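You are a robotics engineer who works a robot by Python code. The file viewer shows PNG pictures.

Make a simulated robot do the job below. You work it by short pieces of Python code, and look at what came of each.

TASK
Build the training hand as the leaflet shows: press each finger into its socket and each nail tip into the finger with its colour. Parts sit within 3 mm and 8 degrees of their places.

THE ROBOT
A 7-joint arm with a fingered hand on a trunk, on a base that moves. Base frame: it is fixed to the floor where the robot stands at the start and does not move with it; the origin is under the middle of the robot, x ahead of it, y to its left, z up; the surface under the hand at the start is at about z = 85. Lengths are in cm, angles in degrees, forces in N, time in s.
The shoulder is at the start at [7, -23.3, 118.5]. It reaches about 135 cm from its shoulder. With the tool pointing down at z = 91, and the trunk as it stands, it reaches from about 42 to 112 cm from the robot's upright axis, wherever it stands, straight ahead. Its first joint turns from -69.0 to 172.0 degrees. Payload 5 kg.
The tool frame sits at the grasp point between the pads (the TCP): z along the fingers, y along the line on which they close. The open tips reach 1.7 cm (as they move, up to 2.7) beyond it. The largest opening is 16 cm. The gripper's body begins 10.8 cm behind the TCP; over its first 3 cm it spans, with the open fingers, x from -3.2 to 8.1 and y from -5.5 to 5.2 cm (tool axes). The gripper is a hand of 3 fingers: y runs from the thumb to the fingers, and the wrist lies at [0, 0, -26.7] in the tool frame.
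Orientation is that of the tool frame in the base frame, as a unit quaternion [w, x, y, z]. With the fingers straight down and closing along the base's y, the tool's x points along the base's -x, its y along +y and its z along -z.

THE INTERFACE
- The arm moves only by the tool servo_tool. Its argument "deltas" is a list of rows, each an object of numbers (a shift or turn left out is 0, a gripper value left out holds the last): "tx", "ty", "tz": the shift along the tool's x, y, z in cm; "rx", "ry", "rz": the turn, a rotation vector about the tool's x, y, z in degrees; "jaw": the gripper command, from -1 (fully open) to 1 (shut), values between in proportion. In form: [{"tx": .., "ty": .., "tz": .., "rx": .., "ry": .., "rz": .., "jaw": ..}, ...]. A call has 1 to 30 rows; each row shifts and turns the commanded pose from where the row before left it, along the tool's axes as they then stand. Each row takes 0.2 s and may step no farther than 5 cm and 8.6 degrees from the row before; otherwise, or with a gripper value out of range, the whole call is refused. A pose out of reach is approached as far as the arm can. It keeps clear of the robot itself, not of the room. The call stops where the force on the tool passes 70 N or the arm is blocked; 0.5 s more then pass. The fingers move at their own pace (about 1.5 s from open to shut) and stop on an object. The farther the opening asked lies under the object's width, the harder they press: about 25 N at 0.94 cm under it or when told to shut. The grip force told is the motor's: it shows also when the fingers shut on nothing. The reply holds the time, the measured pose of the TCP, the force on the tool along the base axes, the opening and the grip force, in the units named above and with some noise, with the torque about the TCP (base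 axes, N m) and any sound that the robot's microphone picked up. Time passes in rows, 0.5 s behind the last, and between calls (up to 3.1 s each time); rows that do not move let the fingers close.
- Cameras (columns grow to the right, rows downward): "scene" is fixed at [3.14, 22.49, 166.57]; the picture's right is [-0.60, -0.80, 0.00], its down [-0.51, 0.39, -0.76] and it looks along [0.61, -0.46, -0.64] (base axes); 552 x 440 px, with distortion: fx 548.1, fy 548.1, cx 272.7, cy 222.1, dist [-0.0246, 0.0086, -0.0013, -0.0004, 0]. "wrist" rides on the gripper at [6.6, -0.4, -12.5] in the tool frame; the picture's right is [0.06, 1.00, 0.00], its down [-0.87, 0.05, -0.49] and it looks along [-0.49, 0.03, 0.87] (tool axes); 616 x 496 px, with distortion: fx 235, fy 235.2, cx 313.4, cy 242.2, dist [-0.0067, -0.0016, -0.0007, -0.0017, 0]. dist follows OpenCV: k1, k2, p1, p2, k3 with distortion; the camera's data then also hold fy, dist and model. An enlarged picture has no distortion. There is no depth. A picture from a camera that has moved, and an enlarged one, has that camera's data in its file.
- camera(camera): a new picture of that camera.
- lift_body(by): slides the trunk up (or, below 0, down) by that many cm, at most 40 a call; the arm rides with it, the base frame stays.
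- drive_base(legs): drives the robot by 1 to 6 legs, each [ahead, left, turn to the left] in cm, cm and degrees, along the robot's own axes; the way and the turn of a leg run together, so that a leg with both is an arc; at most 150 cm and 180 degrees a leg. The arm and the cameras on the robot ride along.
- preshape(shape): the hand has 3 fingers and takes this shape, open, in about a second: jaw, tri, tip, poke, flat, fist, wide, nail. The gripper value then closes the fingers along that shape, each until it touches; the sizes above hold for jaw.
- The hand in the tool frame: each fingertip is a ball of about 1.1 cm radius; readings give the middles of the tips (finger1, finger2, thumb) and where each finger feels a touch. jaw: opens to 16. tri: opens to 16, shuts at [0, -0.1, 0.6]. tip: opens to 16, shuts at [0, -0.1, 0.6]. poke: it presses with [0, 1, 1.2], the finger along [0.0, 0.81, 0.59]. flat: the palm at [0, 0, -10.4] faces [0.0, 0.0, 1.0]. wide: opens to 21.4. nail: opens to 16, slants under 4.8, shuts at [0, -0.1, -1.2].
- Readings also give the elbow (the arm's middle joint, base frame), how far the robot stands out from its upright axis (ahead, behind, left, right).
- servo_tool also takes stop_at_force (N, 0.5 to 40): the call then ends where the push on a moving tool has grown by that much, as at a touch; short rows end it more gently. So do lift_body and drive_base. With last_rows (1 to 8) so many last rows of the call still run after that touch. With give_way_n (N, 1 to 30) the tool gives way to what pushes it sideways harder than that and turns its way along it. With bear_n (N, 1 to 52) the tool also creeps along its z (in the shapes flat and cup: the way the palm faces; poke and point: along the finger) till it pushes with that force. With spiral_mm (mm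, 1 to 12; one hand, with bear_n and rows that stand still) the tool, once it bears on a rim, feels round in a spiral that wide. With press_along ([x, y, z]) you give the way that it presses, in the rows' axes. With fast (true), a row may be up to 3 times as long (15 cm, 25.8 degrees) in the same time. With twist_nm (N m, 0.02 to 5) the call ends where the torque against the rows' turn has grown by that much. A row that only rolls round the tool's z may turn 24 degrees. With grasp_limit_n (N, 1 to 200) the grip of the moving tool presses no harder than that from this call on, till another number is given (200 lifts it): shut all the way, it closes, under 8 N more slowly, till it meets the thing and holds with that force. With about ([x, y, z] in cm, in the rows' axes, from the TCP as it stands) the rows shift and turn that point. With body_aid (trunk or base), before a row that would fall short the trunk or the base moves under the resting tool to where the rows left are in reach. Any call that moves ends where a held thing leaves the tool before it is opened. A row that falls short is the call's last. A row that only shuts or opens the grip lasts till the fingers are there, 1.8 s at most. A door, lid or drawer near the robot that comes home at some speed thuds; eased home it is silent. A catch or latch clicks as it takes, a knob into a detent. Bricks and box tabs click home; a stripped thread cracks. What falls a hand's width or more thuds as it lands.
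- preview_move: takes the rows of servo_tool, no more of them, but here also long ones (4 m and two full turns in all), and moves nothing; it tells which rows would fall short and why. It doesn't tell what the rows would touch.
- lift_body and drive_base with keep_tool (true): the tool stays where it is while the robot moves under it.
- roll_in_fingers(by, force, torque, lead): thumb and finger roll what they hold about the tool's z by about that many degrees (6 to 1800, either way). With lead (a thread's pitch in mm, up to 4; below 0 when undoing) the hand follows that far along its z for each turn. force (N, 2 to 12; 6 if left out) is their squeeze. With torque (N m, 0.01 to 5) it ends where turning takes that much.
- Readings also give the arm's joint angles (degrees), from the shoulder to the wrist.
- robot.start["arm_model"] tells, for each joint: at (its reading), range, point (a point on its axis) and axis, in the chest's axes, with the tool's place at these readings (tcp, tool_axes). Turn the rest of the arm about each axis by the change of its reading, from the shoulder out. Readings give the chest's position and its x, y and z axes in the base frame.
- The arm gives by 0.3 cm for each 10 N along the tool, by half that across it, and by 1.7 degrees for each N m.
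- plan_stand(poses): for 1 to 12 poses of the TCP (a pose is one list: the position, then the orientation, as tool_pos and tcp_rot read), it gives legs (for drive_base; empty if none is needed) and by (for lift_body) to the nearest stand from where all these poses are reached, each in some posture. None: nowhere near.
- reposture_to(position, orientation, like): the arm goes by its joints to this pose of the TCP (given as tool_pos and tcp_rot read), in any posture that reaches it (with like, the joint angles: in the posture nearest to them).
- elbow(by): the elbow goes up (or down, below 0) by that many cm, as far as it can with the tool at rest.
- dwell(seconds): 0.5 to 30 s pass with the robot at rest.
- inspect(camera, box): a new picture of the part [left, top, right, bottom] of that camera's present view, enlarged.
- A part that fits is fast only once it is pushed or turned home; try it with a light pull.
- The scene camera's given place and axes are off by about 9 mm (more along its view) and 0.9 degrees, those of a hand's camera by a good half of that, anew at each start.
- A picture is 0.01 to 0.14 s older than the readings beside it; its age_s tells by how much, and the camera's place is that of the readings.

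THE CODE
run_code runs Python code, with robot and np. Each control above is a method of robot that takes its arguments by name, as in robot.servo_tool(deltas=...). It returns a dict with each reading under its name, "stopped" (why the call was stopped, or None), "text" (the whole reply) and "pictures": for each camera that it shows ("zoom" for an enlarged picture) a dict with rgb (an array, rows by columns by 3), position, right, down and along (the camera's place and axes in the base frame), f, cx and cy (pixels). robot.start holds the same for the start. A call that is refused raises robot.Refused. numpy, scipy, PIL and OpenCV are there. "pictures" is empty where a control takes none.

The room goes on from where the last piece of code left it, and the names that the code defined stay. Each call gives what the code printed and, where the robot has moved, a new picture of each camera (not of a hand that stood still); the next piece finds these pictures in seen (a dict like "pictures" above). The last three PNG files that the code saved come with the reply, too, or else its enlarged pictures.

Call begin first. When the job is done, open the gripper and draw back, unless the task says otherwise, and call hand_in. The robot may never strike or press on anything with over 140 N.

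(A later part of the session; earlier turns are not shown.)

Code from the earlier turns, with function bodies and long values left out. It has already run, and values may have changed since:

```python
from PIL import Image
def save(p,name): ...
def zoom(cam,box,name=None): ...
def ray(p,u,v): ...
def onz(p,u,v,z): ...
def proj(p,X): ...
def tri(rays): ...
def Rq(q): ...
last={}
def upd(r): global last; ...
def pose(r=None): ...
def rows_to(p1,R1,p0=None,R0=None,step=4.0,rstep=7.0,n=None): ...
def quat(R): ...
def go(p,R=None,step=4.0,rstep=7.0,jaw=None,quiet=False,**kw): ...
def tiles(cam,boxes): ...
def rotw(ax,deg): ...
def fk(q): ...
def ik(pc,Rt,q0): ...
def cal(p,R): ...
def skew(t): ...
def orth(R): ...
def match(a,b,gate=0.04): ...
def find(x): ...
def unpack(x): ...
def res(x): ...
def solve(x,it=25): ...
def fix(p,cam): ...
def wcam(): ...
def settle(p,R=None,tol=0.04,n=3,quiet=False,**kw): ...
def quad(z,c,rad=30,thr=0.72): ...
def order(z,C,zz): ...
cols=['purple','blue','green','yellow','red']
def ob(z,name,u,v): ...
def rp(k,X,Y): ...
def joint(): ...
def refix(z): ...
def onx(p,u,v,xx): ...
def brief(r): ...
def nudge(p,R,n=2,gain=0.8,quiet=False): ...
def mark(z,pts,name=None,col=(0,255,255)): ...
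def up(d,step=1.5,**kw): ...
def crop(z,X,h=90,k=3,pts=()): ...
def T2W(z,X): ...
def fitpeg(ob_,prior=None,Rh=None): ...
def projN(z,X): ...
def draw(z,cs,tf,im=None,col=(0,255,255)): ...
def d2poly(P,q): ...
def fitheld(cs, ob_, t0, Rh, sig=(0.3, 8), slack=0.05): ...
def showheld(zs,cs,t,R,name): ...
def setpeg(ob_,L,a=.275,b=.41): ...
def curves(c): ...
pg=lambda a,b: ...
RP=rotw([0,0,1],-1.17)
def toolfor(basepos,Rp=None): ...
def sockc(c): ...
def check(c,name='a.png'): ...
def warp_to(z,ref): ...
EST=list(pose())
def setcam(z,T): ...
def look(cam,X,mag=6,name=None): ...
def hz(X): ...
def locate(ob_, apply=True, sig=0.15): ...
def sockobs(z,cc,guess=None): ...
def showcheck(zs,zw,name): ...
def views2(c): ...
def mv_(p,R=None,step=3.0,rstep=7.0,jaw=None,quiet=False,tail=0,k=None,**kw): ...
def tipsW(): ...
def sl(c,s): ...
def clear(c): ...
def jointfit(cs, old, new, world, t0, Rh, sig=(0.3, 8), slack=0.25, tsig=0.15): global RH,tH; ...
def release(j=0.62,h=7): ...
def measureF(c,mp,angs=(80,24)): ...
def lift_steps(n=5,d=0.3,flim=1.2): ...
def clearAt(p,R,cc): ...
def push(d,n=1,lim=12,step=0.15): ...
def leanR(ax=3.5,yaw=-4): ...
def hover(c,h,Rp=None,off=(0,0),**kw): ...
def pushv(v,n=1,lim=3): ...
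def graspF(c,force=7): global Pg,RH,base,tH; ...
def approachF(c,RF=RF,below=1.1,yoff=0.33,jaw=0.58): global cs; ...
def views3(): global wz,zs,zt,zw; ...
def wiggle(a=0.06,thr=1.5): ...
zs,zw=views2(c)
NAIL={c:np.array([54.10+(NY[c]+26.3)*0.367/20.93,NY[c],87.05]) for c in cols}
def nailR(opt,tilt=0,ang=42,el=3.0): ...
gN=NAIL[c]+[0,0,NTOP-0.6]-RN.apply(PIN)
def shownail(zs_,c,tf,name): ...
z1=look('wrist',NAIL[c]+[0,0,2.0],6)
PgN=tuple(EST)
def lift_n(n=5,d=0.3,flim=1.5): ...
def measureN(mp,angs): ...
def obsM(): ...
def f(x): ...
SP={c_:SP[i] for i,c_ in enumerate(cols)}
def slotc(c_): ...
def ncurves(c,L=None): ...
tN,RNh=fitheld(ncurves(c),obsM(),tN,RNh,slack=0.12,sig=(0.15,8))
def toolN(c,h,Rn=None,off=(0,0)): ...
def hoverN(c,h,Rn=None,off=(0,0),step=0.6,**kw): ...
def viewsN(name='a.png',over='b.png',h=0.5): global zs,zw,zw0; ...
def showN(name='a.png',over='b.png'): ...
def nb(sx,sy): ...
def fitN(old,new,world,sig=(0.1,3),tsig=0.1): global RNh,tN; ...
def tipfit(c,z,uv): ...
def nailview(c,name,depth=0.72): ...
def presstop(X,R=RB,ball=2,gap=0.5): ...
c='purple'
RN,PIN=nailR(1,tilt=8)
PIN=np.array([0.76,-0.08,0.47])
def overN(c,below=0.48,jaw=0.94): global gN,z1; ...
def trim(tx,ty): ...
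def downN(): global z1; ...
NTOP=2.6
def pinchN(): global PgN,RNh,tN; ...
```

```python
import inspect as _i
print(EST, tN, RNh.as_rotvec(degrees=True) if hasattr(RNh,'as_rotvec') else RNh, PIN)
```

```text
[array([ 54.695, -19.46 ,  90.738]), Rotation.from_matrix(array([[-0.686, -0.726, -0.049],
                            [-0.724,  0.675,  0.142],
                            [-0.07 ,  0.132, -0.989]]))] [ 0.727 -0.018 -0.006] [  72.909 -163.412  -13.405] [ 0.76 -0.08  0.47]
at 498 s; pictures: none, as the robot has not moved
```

```python
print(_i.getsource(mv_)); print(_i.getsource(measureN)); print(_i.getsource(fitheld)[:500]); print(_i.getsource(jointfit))
mv_(EST[0]+[0,0,4],step=1); print(last.get('touch'))
mv_([57,-4,104],step=2); print(last.get('touch'))
M=measureN([58,0,108],(-85,-45,0)); print(last.get('touch'))
```

```text
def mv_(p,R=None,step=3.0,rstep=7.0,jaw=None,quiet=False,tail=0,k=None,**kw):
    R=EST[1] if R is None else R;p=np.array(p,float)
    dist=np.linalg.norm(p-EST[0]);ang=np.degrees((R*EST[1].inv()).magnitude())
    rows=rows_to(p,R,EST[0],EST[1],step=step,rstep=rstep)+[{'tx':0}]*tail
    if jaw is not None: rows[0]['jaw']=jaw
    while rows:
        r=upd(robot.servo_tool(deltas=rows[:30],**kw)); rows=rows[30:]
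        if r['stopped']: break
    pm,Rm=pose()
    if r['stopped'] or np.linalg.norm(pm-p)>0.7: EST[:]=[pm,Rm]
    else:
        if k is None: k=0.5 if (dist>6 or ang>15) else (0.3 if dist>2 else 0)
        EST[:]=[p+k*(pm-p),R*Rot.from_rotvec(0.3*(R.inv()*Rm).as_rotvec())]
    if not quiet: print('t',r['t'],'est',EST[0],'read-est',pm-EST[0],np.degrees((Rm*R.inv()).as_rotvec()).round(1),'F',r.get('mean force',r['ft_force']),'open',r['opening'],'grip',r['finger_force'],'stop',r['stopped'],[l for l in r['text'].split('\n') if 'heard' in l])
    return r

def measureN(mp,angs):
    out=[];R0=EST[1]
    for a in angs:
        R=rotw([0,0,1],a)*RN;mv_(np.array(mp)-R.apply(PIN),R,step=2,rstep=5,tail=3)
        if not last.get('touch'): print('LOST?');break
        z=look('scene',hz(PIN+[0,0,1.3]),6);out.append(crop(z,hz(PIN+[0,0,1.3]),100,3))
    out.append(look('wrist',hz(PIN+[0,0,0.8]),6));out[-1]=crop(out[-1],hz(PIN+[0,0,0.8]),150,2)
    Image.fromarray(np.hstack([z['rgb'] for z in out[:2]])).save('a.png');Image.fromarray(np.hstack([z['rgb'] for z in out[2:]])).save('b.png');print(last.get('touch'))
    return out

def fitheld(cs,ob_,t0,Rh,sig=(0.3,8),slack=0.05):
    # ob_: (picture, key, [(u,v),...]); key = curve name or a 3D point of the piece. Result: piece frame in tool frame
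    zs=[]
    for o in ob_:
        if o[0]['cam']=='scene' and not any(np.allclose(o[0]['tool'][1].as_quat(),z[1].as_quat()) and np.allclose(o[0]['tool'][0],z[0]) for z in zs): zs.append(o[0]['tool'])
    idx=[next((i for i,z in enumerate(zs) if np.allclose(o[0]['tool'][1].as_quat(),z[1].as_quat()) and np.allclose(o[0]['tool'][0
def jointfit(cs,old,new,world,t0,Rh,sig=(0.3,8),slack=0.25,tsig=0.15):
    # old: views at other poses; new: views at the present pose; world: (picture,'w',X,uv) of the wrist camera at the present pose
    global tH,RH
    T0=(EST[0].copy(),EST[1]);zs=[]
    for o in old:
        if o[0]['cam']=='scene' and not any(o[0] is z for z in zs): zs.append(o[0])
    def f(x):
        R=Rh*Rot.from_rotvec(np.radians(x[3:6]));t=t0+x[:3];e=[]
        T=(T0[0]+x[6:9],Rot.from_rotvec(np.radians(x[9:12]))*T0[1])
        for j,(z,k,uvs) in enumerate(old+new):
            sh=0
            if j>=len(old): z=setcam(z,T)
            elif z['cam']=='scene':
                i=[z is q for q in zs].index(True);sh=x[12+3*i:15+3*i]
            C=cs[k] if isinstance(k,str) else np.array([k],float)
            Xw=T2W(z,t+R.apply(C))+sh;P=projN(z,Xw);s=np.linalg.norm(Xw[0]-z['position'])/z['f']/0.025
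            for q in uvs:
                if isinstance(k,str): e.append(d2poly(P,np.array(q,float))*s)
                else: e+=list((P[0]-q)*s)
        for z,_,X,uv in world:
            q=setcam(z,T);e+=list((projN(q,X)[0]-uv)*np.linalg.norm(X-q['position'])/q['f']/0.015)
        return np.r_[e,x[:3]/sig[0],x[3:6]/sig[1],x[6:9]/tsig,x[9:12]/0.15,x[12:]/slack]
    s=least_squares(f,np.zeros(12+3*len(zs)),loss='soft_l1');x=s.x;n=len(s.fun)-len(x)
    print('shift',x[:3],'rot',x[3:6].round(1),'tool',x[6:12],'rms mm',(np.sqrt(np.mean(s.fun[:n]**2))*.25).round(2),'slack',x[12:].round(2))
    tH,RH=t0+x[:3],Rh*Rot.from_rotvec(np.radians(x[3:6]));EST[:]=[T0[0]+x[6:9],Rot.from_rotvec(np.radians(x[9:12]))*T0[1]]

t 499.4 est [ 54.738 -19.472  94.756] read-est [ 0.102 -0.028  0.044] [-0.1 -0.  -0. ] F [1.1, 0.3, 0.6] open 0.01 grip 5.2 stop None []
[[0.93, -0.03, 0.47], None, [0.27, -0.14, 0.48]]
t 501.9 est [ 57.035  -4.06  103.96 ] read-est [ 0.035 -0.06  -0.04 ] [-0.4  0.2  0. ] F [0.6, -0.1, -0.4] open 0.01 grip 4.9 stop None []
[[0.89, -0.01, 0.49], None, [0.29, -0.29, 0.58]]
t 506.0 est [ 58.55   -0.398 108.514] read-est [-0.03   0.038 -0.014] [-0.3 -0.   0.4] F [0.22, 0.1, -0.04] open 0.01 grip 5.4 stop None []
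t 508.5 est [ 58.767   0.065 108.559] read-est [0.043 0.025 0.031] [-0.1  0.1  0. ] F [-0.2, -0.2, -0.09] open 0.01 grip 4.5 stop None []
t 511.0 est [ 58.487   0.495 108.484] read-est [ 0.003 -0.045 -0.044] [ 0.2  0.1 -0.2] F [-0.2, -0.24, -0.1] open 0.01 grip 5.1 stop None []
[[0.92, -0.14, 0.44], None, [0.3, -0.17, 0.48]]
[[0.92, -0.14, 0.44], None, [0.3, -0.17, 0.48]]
at 511 s; pictures: scene, wrist, a.png, b.png
```

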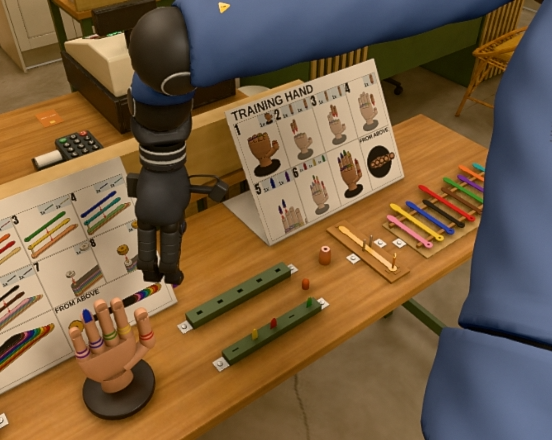

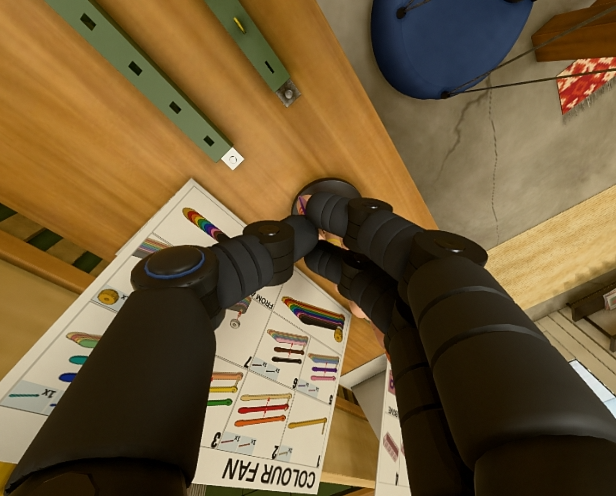

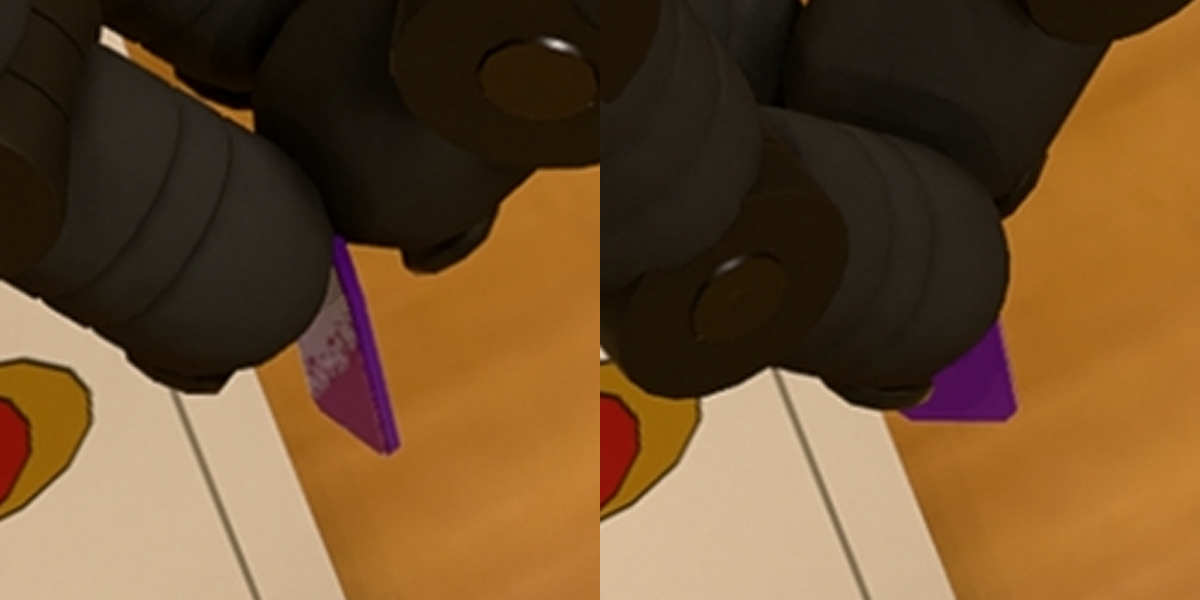

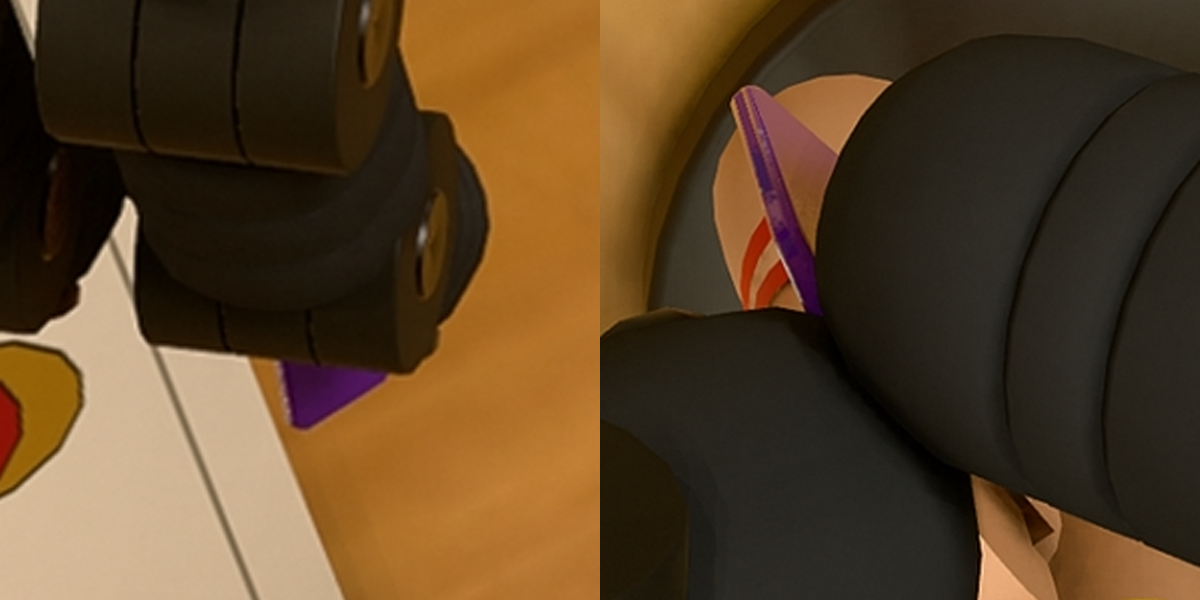

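```python
def ovl(M,n1='a.png',n2='b.png'):
    ims=[draw(z,ncurves(c),lambda C:T2W(z,tN+RNh.apply(C))) for z in M]
    Image.fromarray(np.hstack(ims[:2])).save(n1);Image.fromarray(np.hstack(ims[2:])).save(n2)
    for z in M: print({k:projN(z,T2W(z,tN+RNh.apply(np.array([nb(*k)]))))[0].round(0).tolist() for k in [(-1,1),(-1,-1),(1,1),(1,-1)]})
ovl(M)
```

```text
{(-1, 1): [304.0, 403.0], (-1, -1): [364.0, 461.0], (1, 1): [316.0, 396.0], (1, -1): [376.0, 454.0]}
{(-1, 1): [291.0, 416.0], (-1, -1): [395.0, 427.0], (1, 1): [295.0, 406.0], (1, -1): [399.0, 417.0]}
{(-1, 1): [294.0, 434.0], (-1, -1): [388.0, 387.0], (1, 1): [287.0, 426.0], (1, -1): [381.0, 379.0]}
{(-1, 1): [296.0, 179.0], (-1, -1): [194.0, 64.0], (1, 1): [279.0, 192.0], (1, -1): [178.0, 78.0]}
at 511 s; pictures: a.png, b.png
```

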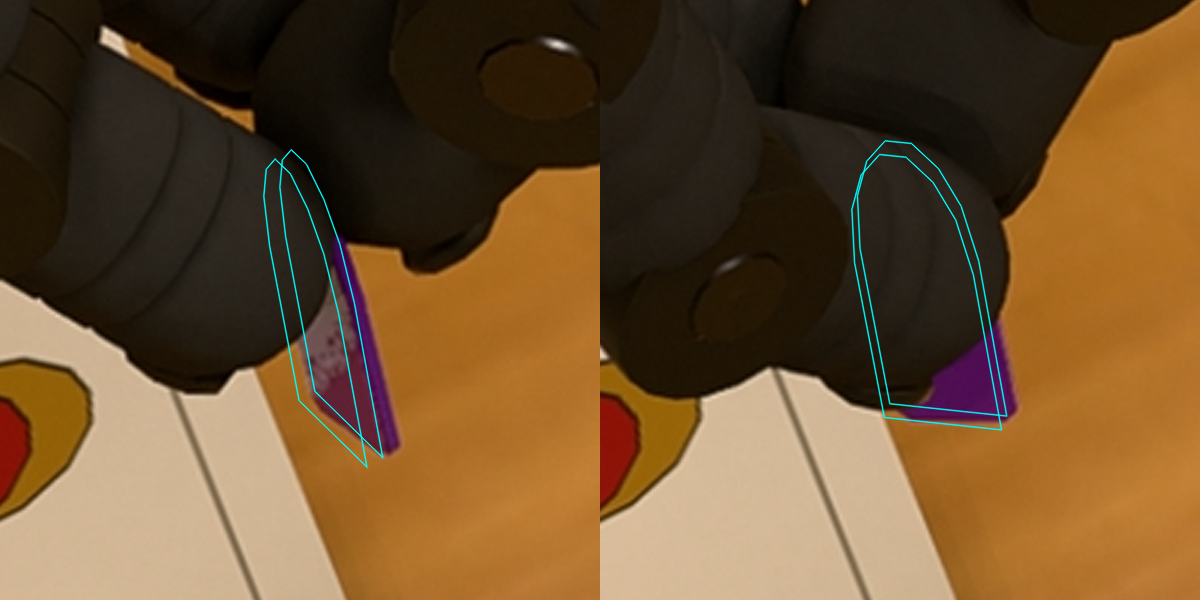

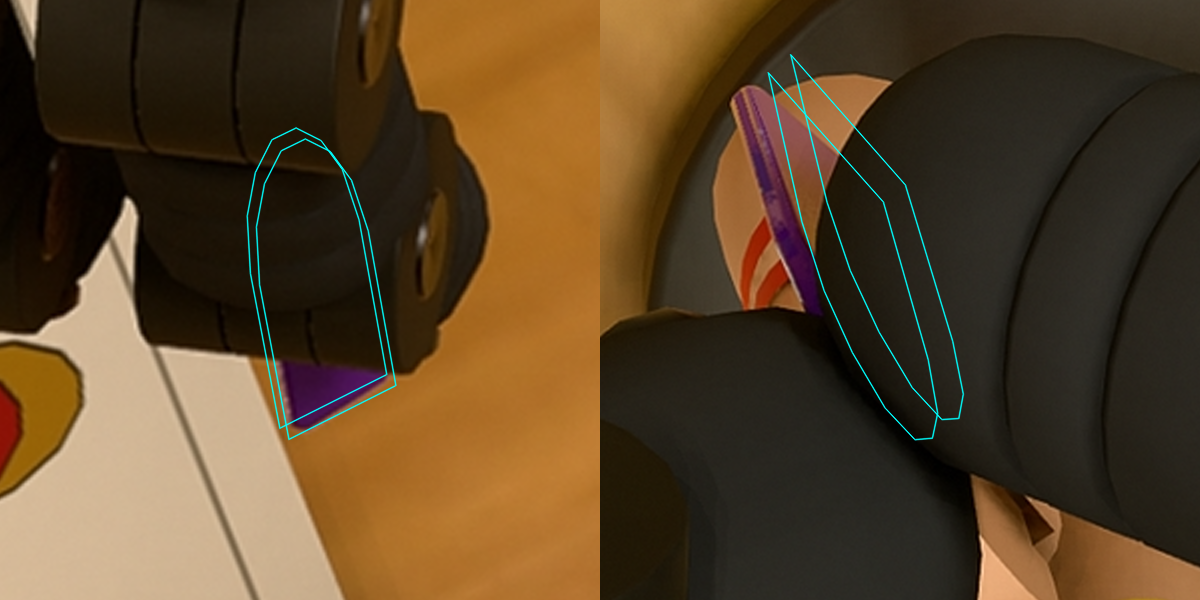

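```python
obsN=[(M[0],nb(-1,1),[(319,407)]),(M[0],nb(-1,-1),[(382,453)]),(M[0],nb(1,-1),[(394,449)]),(M[0],'b',[(399,440),(372,330),(346,238)]),(M[0],'f',[(299,342),(312,398)]),
(M[1],nb(-1,1),[(308,419)]),(M[1],nb(-1,-1),[(406,421)]),(M[1],'b',[(417,408),(400,320)]),
(M[2],nb(-1,1),[(304,430)]),(M[2],'f',[(385,379)]),(M[2],'b',[(278,362),(287,420)]),
(M[3],nb(-1,-1),[(152,86)]),(M[3],nb(1,-1),[(136,95)]),(M[3],'f',[(238,155)]),(M[3],'b',[(131,103),(165,215),(205,310)])]
tN0,RNh0=tN.copy(),RNh
tN,RNh=fitheld(ncurves(c),obsN,tN,RNh,slack=0.12,sig=(0.15,8))
ovl(M)
p,R=toolN(c,0);print(p,np.degrees((R*RN.inv()).as_rotvec()))
for b in [[1.5,0.6,0.53],[-1.5,0.6,0.53],[0,-0.65,0.4]]: print(p+R.apply(b))
print(last['fingertips'])
```

```text
shift [-0.075 -0.053  0.053] rot(piece axes) [-1.6 -2.   4.5] sd [0.07 0.03 0.11 1.22 0.63 1.14] rms mm 0.15 slack [ 0.03  0.06 -0.   -0.05  0.04 -0.07 -0.07 -0.07 -0.03]
{(-1, 1): [326.0, 402.0], (-1, -1): [393.0, 454.0], (1, 1): [337.0, 394.0], (1, -1): [404.0, 446.0]}
{(-1, 1): [305.0, 407.0], (-1, -1): [410.0, 410.0], (1, 1): [308.0, 397.0], (1, -1): [413.0, 399.0]}
{(-1, 1): [292.0, 424.0], (-1, -1): [381.0, 370.0], (1, 1): [284.0, 416.0], (1, -1): [373.0, 362.0]}
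{(-1, 1): [264.0, 185.0], (-1, -1): [153.0, 81.0], (1, 1): [249.0, 199.0], (1, -1): [138.0, 96.0]}
[ 60.847  15.911 106.173] [ 1.689  2.002 -4.608]
[ 59.296  15.436 105.662]
[ 61.521  17.439 105.855]
[ 61.252  15.511 105.665]
[[1.52, 0.54, 0.58], [-1.5, 0.75, 0.47], [0.0, -0.79, 0.44]]
at 511 s; pictures: a.png, b.png
```

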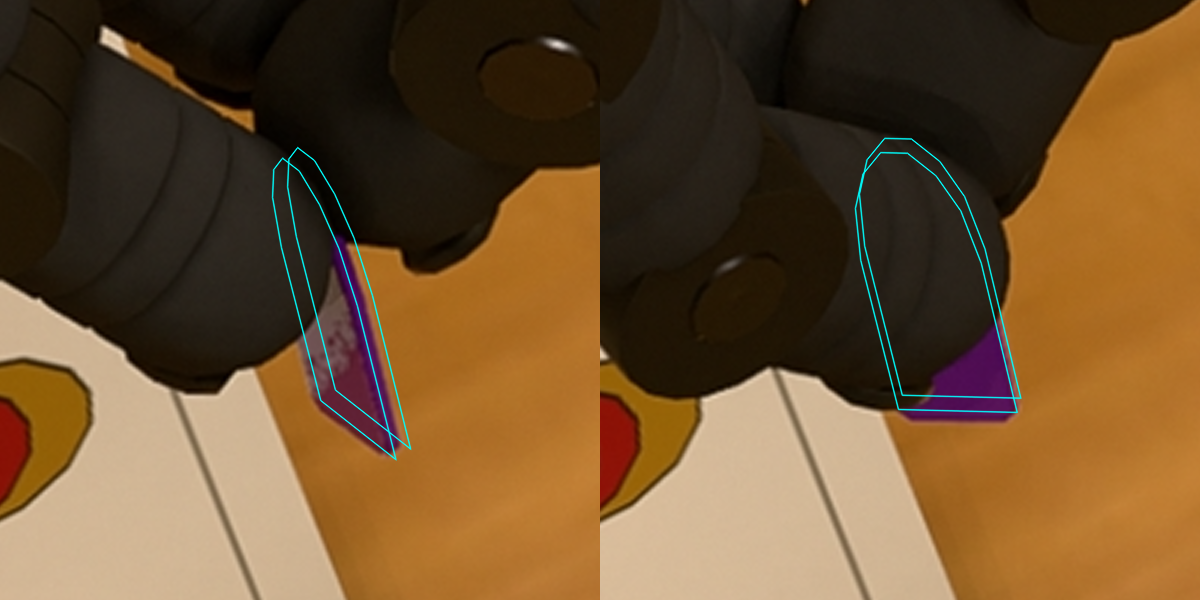

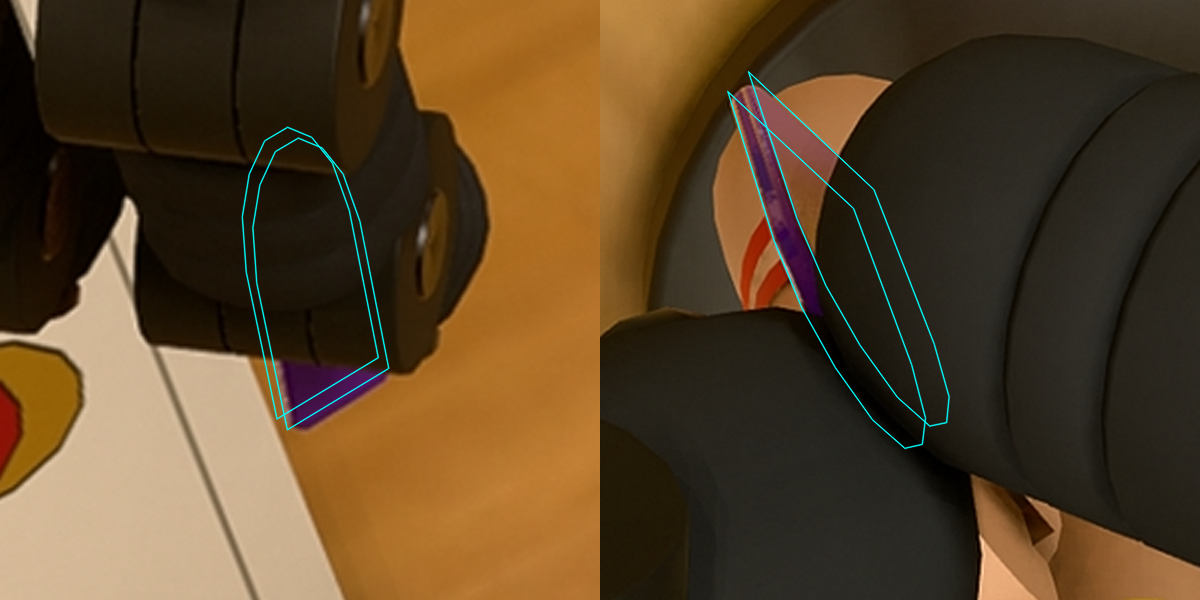

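```python
mv_([58.5,0.5,114],step=2)
p,R=toolN(c,7.8);mv_(p,R,step=2)
hoverN(c,4.0,off=(-0.2,0),step=1.0,stop_at_force=2)
hoverN(c,2.0,off=(-0.2,0),stop_at_force=2)
viewsN()
for cc in cols: print(cc,[projN(zw,np.array(q))[0].round(0).tolist() for q in SP[cc]],[projN(zs,np.array(q))[0].round(0).tolist() for q in SP[cc]])
```

```text
t 512.0 est [ 58.494   0.512 113.991] read-est [-0.014  0.028 -0.021] [-0.1 -0.1  0. ] F [0.4, -0.1, 0.0] open 0.01 grip 4.6 stop None []
t 514.0 est [ 60.818  15.981 113.926] read-est [-0.028  0.069 -0.046] [-0.2 -0.2  0.1] F [0.5, -0.1, 0.0] open 0.01 grip 5.1 stop None []
t 516.3 est [ 60.615  15.923 110.169] read-est [-0.075  0.027 -0.009] [ 0.  -0.2  0.1] F [-0.03, 0.14, -0.13] open 0.01 grip 4.8 stop None []
t 517.8 est [ 60.647  15.911 108.173] read-est [ 0.033 -0.051  0.157] [ 0.  -0.2  0.1] F [0.39, 0.54, -0.23] open 0.01 grip 5.5 stop None []
nail bottom - slot [-0.196  0.001  1.999] [ 0.  -0.1  0. ] [[0.92, -0.12, 0.57], None, [0.28, -0.15, 0.5]]
purple [[517.0, 452.0], [393.0, 331.0]] [[224.0, 430.0], [443.0, 323.0]]
blue [[288.0, 307.0], [118.0, 144.0]] [[577.0, -28.0], [815.0, -142.0]]
green [[-44.0, 32.0], [-273.0, -178.0]] [[985.0, -359.0], [1230.0, -480.0]]
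yellow [[-446.0, -405.0], [-691.0, -632.0]] [[1476.0, -423.0], [1703.0, -537.0]]
red [[-804.0, -1001.0], [-1060.0, -1266.0]] [[2194.0, -104.0], [2443.0, -228.0]]
at 518 s; pictures: scene, wrist, a.png, b.png
```

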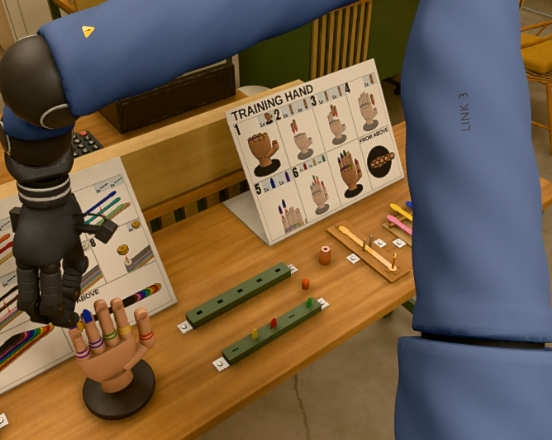

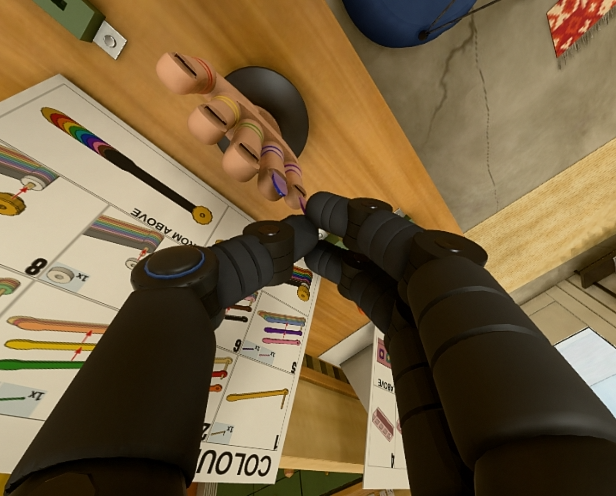

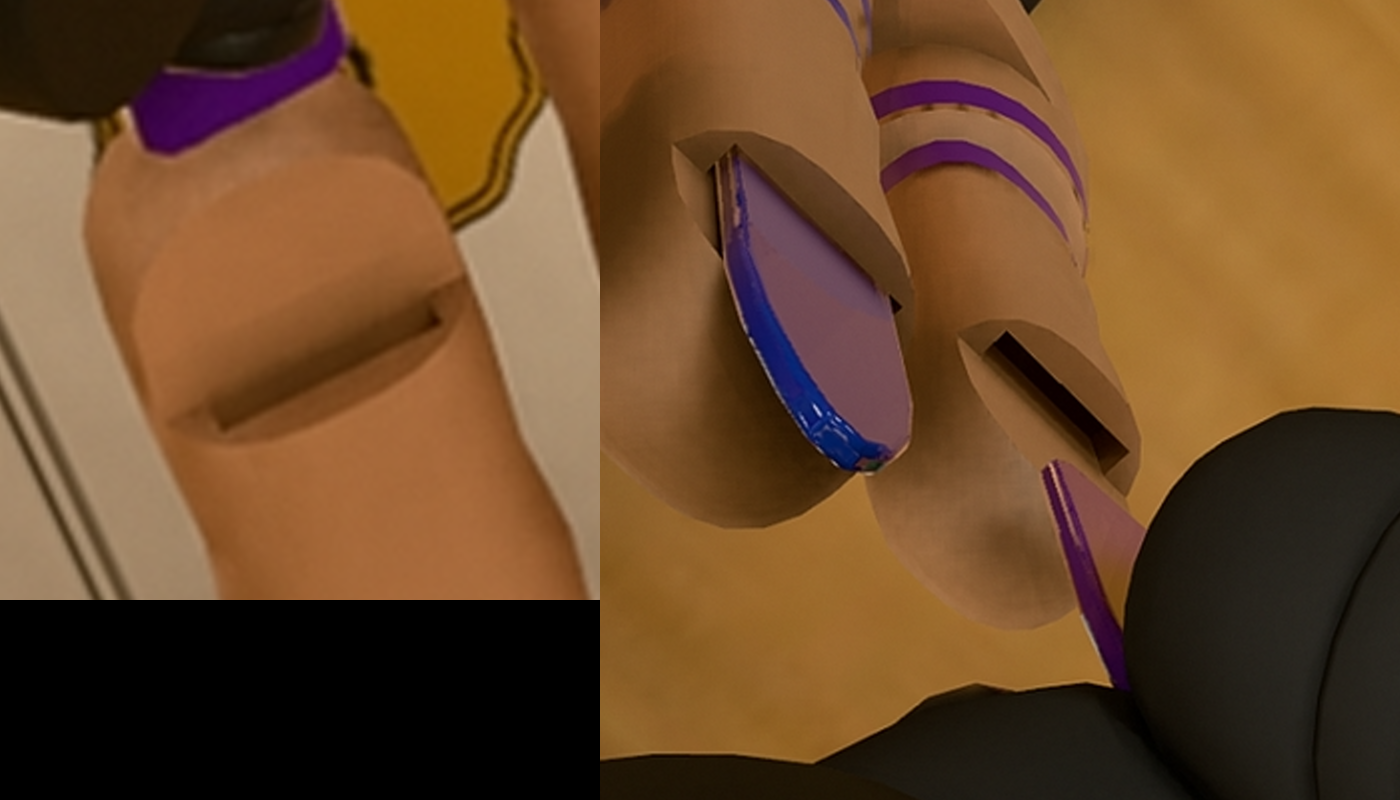

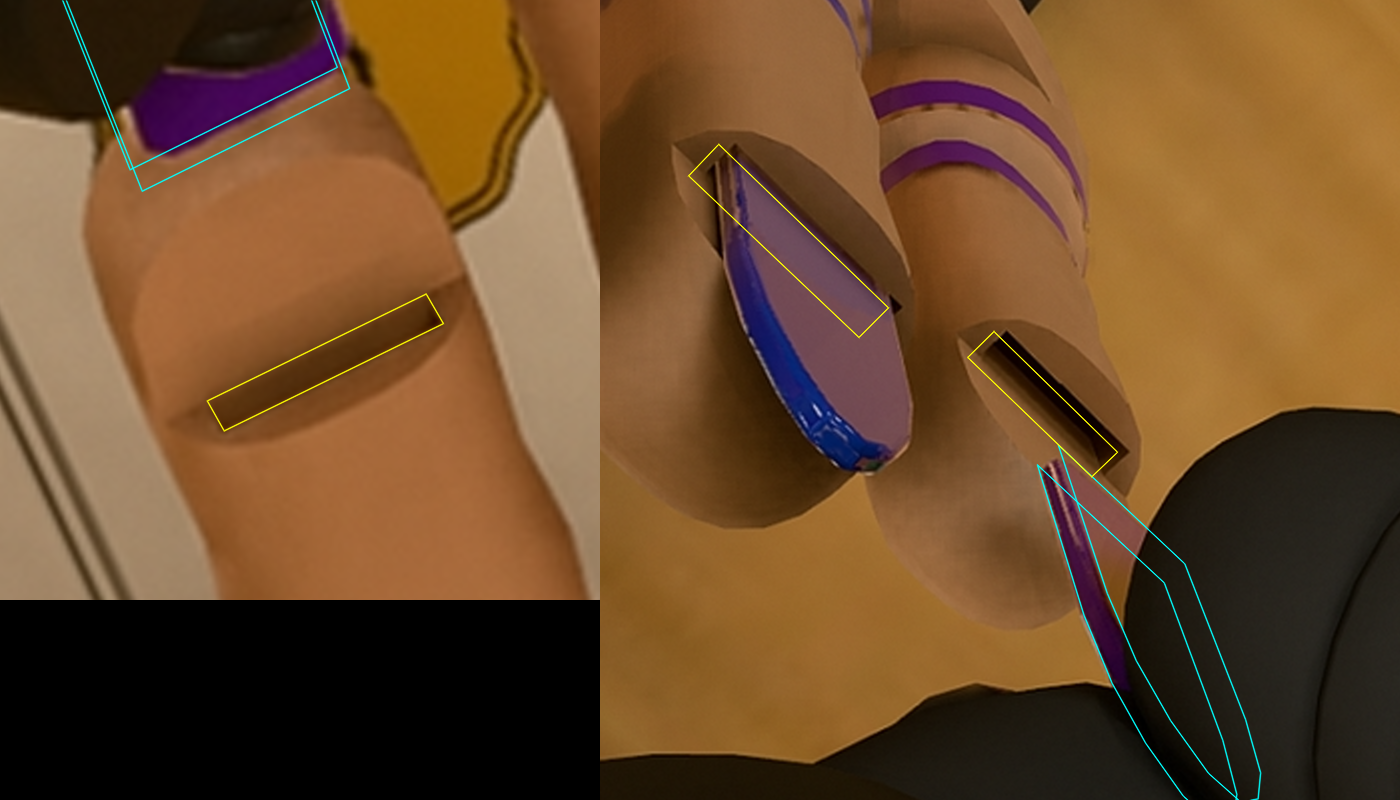

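```python
new=[(zs,nb(-1,1),[(166,156)]),(zs,nb(-1,-1),[(337,70)]),(zs,'b',[(130,105),(349,45)]),(zw,nb(-1,-1),[(458,460)]),(zw,nb(1,-1),[(443,469)]),(zw,'f',[(544,530)])]
world=[(zw,'w',np.array(SP['purple'][0]),np.array((529,451))),(zw,'w',np.array(SP['purple'][1]),np.array((406,331))),(zw,'w',np.array(SP['blue'][0]),np.array((302,307))),(zw,'w',np.array(SP['blue'][1]),np.array((136,144)))]
fitN(obsN,new,world)
showN(None,'c.png')
hoverN(c,1.2,off=(-0.12,0),stop_at_force=2)
hoverN(c,0.6,off=(-0.08,0),step=0.3,stop_at_force=2)
viewsN()
```

```text
shift [ 0.011 -0.003 -0.027] rot [-0.  -0.1 -0.1] tool [ 0.045 -0.071  0.04   0.006 -0.006  0.02 ] rms mm 0.16 slack [ 0.03  0.07 -0.02 -0.05  0.05 -0.09 -0.08 -0.05 -0.05]
nail bottom - slot [-0.148 -0.087  2.065] [-0.  -0.2 -0.1]
nail bottom - slot [-0.148 -0.087  2.065] [-0.  -0.2 -0.1] [[0.92, -0.12, 0.57], None, [0.28, -0.15, 0.5]]
t 519.0 est [ 60.73   15.927 107.347] read-est [-0.13   0.083  0.033] [ 0.   0.2 -0. ] F [-0.05, -0.01, 0.02] open 0.01 grip 5.1 stop None []
t 520.4 est [ 60.77   15.927 106.747] read-est [ 0.05   0.053 -0.027] [ 0.   0.2 -0. ] F [-0.3, -0.51, 0.03] open 0.01 grip 5.1 stop None []
nail bottom - slot [-0.083  0.001  0.6  ] [ 0.   0.1 -0. ] [[0.98, -0.01, 0.51], None, [0.26, -0.18, 0.46]]
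at 520 s; pictures: scene, wrist, c.png, a.png, b.png
```

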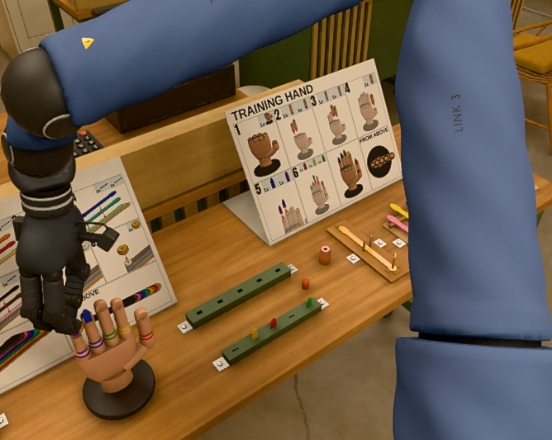

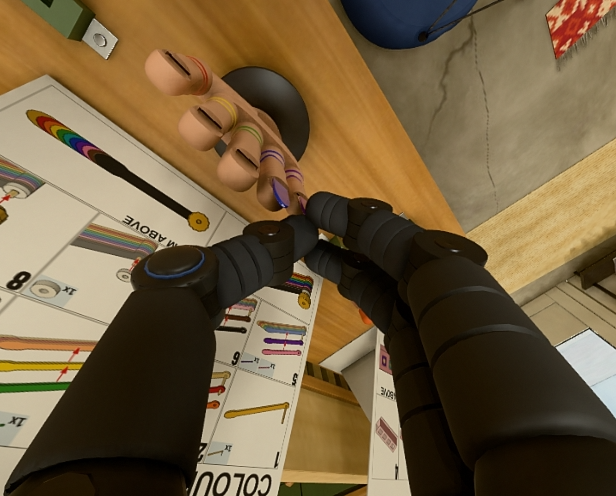

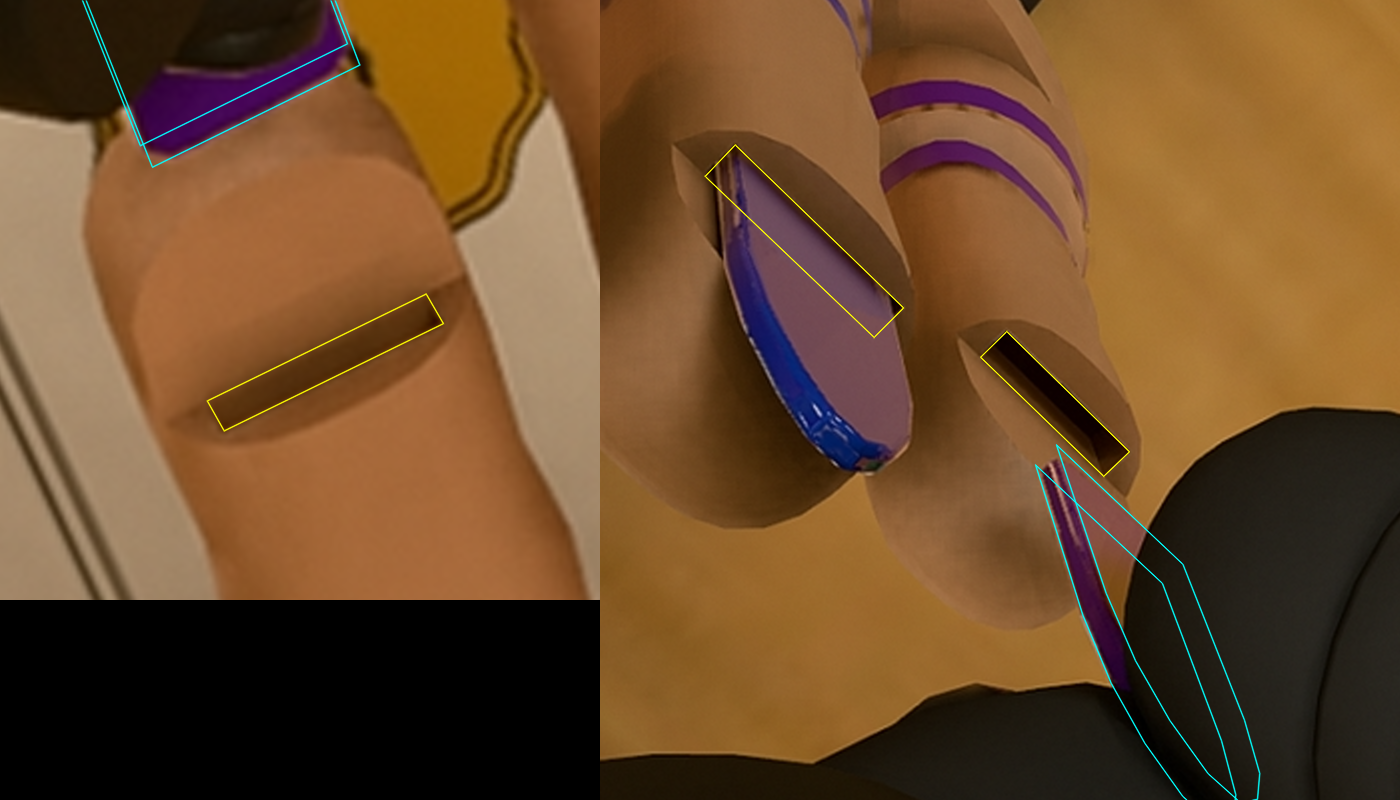

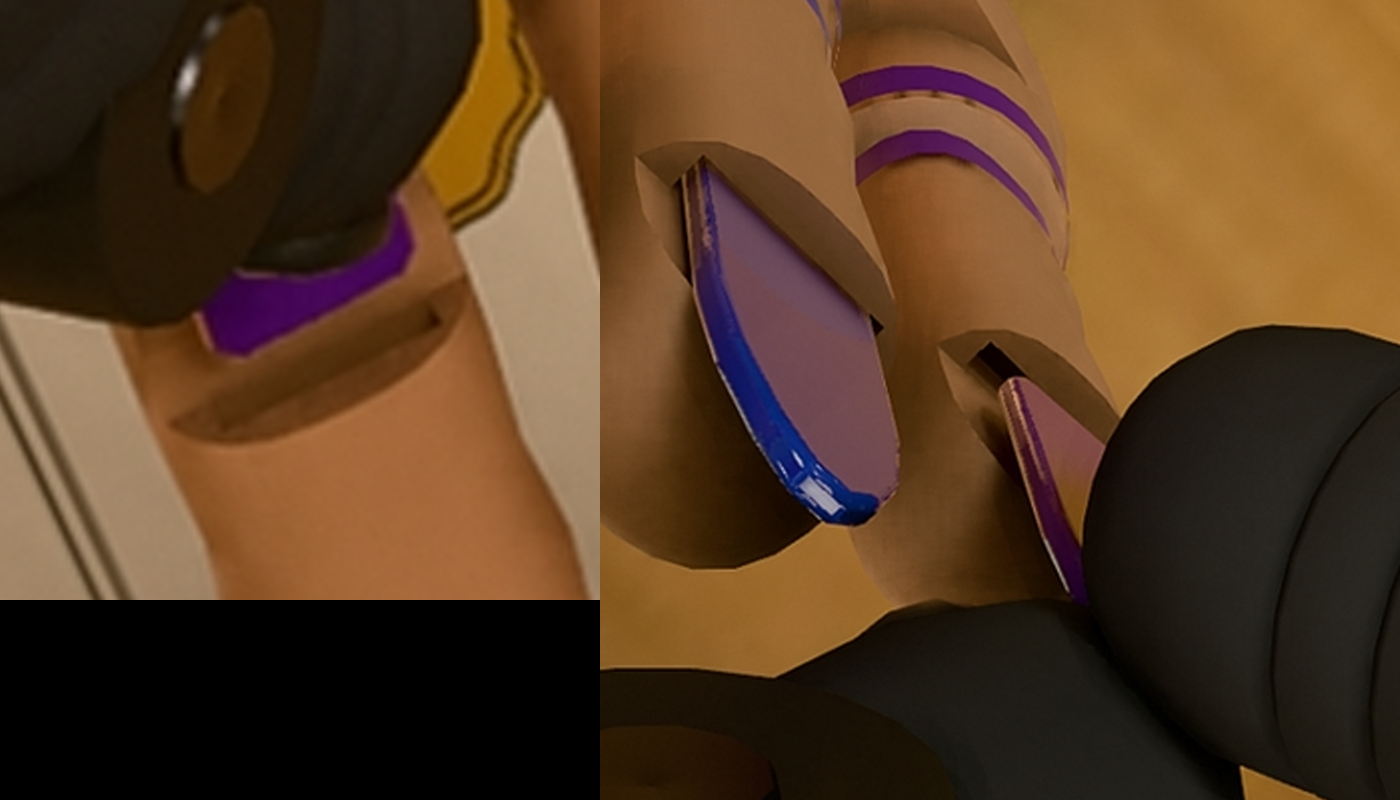

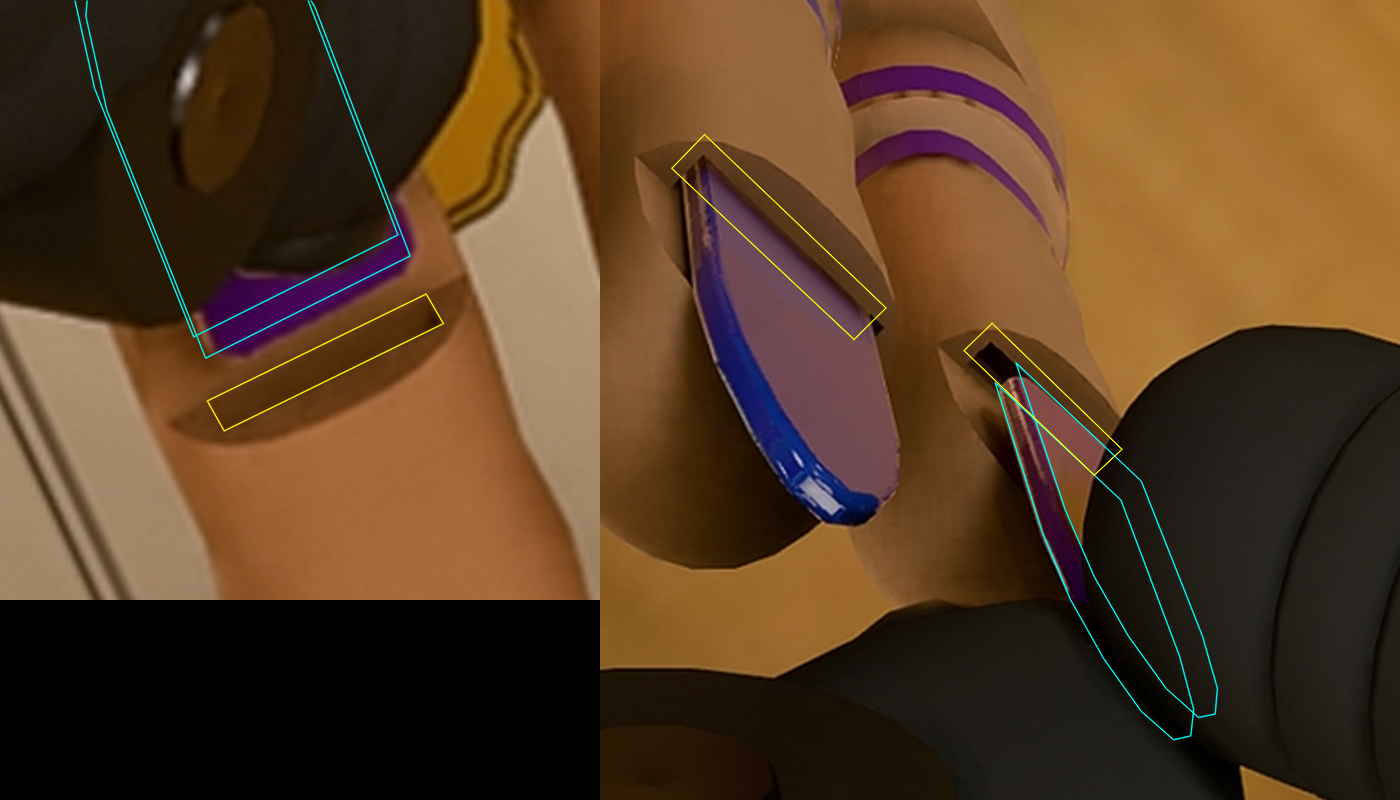

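```python
old2=obsN+new
new=[(zs,nb(-1,1),[(238,357)]),(zs,nb(-1,-1),[(405,272)]),(zs,'b',[(199,316),(415,245),(398,198)]),(zw,nb(-1,-1),[(419,376)]),(zw,nb(1,-1),[(402,385)]),(zw,'f',[(504,444)])]
world=[(zw,'w',np.array(SP['purple'][1]),np.array((390,342))),(zw,'w',np.array(SP['blue'][0]),np.array((284,328))),(zw,'w',np.array(SP['blue'][1]),np.array((103,155)))]
fitN(old2,new,world)
hoverN(c,0.3,off=(-0.01,0),step=0.2,stop_at_force=2)
hoverN(c,0.08,off=(-0.0,0),step=0.2,stop_at_force=2)
viewsN()
```

```text
shift [ 0.008 -0.005  0.011] rot [ 0.3 -0.2  0.2] tool [-0.074 -0.055 -0.036 -0.018  0.022  0.013] rms mm 0.17 slack [ 0.04  0.07 -0.02 -0.05  0.05 -0.08 -0.08 -0.06 -0.05  0.06 -0.09  0.02]
nail bottom - slot [-0.153 -0.047  0.552] [ 0.3 -0.1  0.2]
t 521.6 est [ 60.845  15.933 106.455] read-est [-0.025  0.117  0.065] [0.3 0.  0.1] F [0.08, -0.27, 0.03] open 0.01 grip 4.5 stop None []
t 522.8 est [ 60.855  15.933 106.235] read-est [0.095 0.157 0.215] [0.3 0.  0.1] F [-0.23, 0.25, 0.05] open 0.01 grip 5.1 stop None []
nail bottom - slot [0.    0.005 0.079] [0.1 0.  0. ] [[0.87, -0.16, 0.48], None, [0.29, -0.21, 0.4]]
at 523 s; pictures: scene, wrist, a.png, b.png
```

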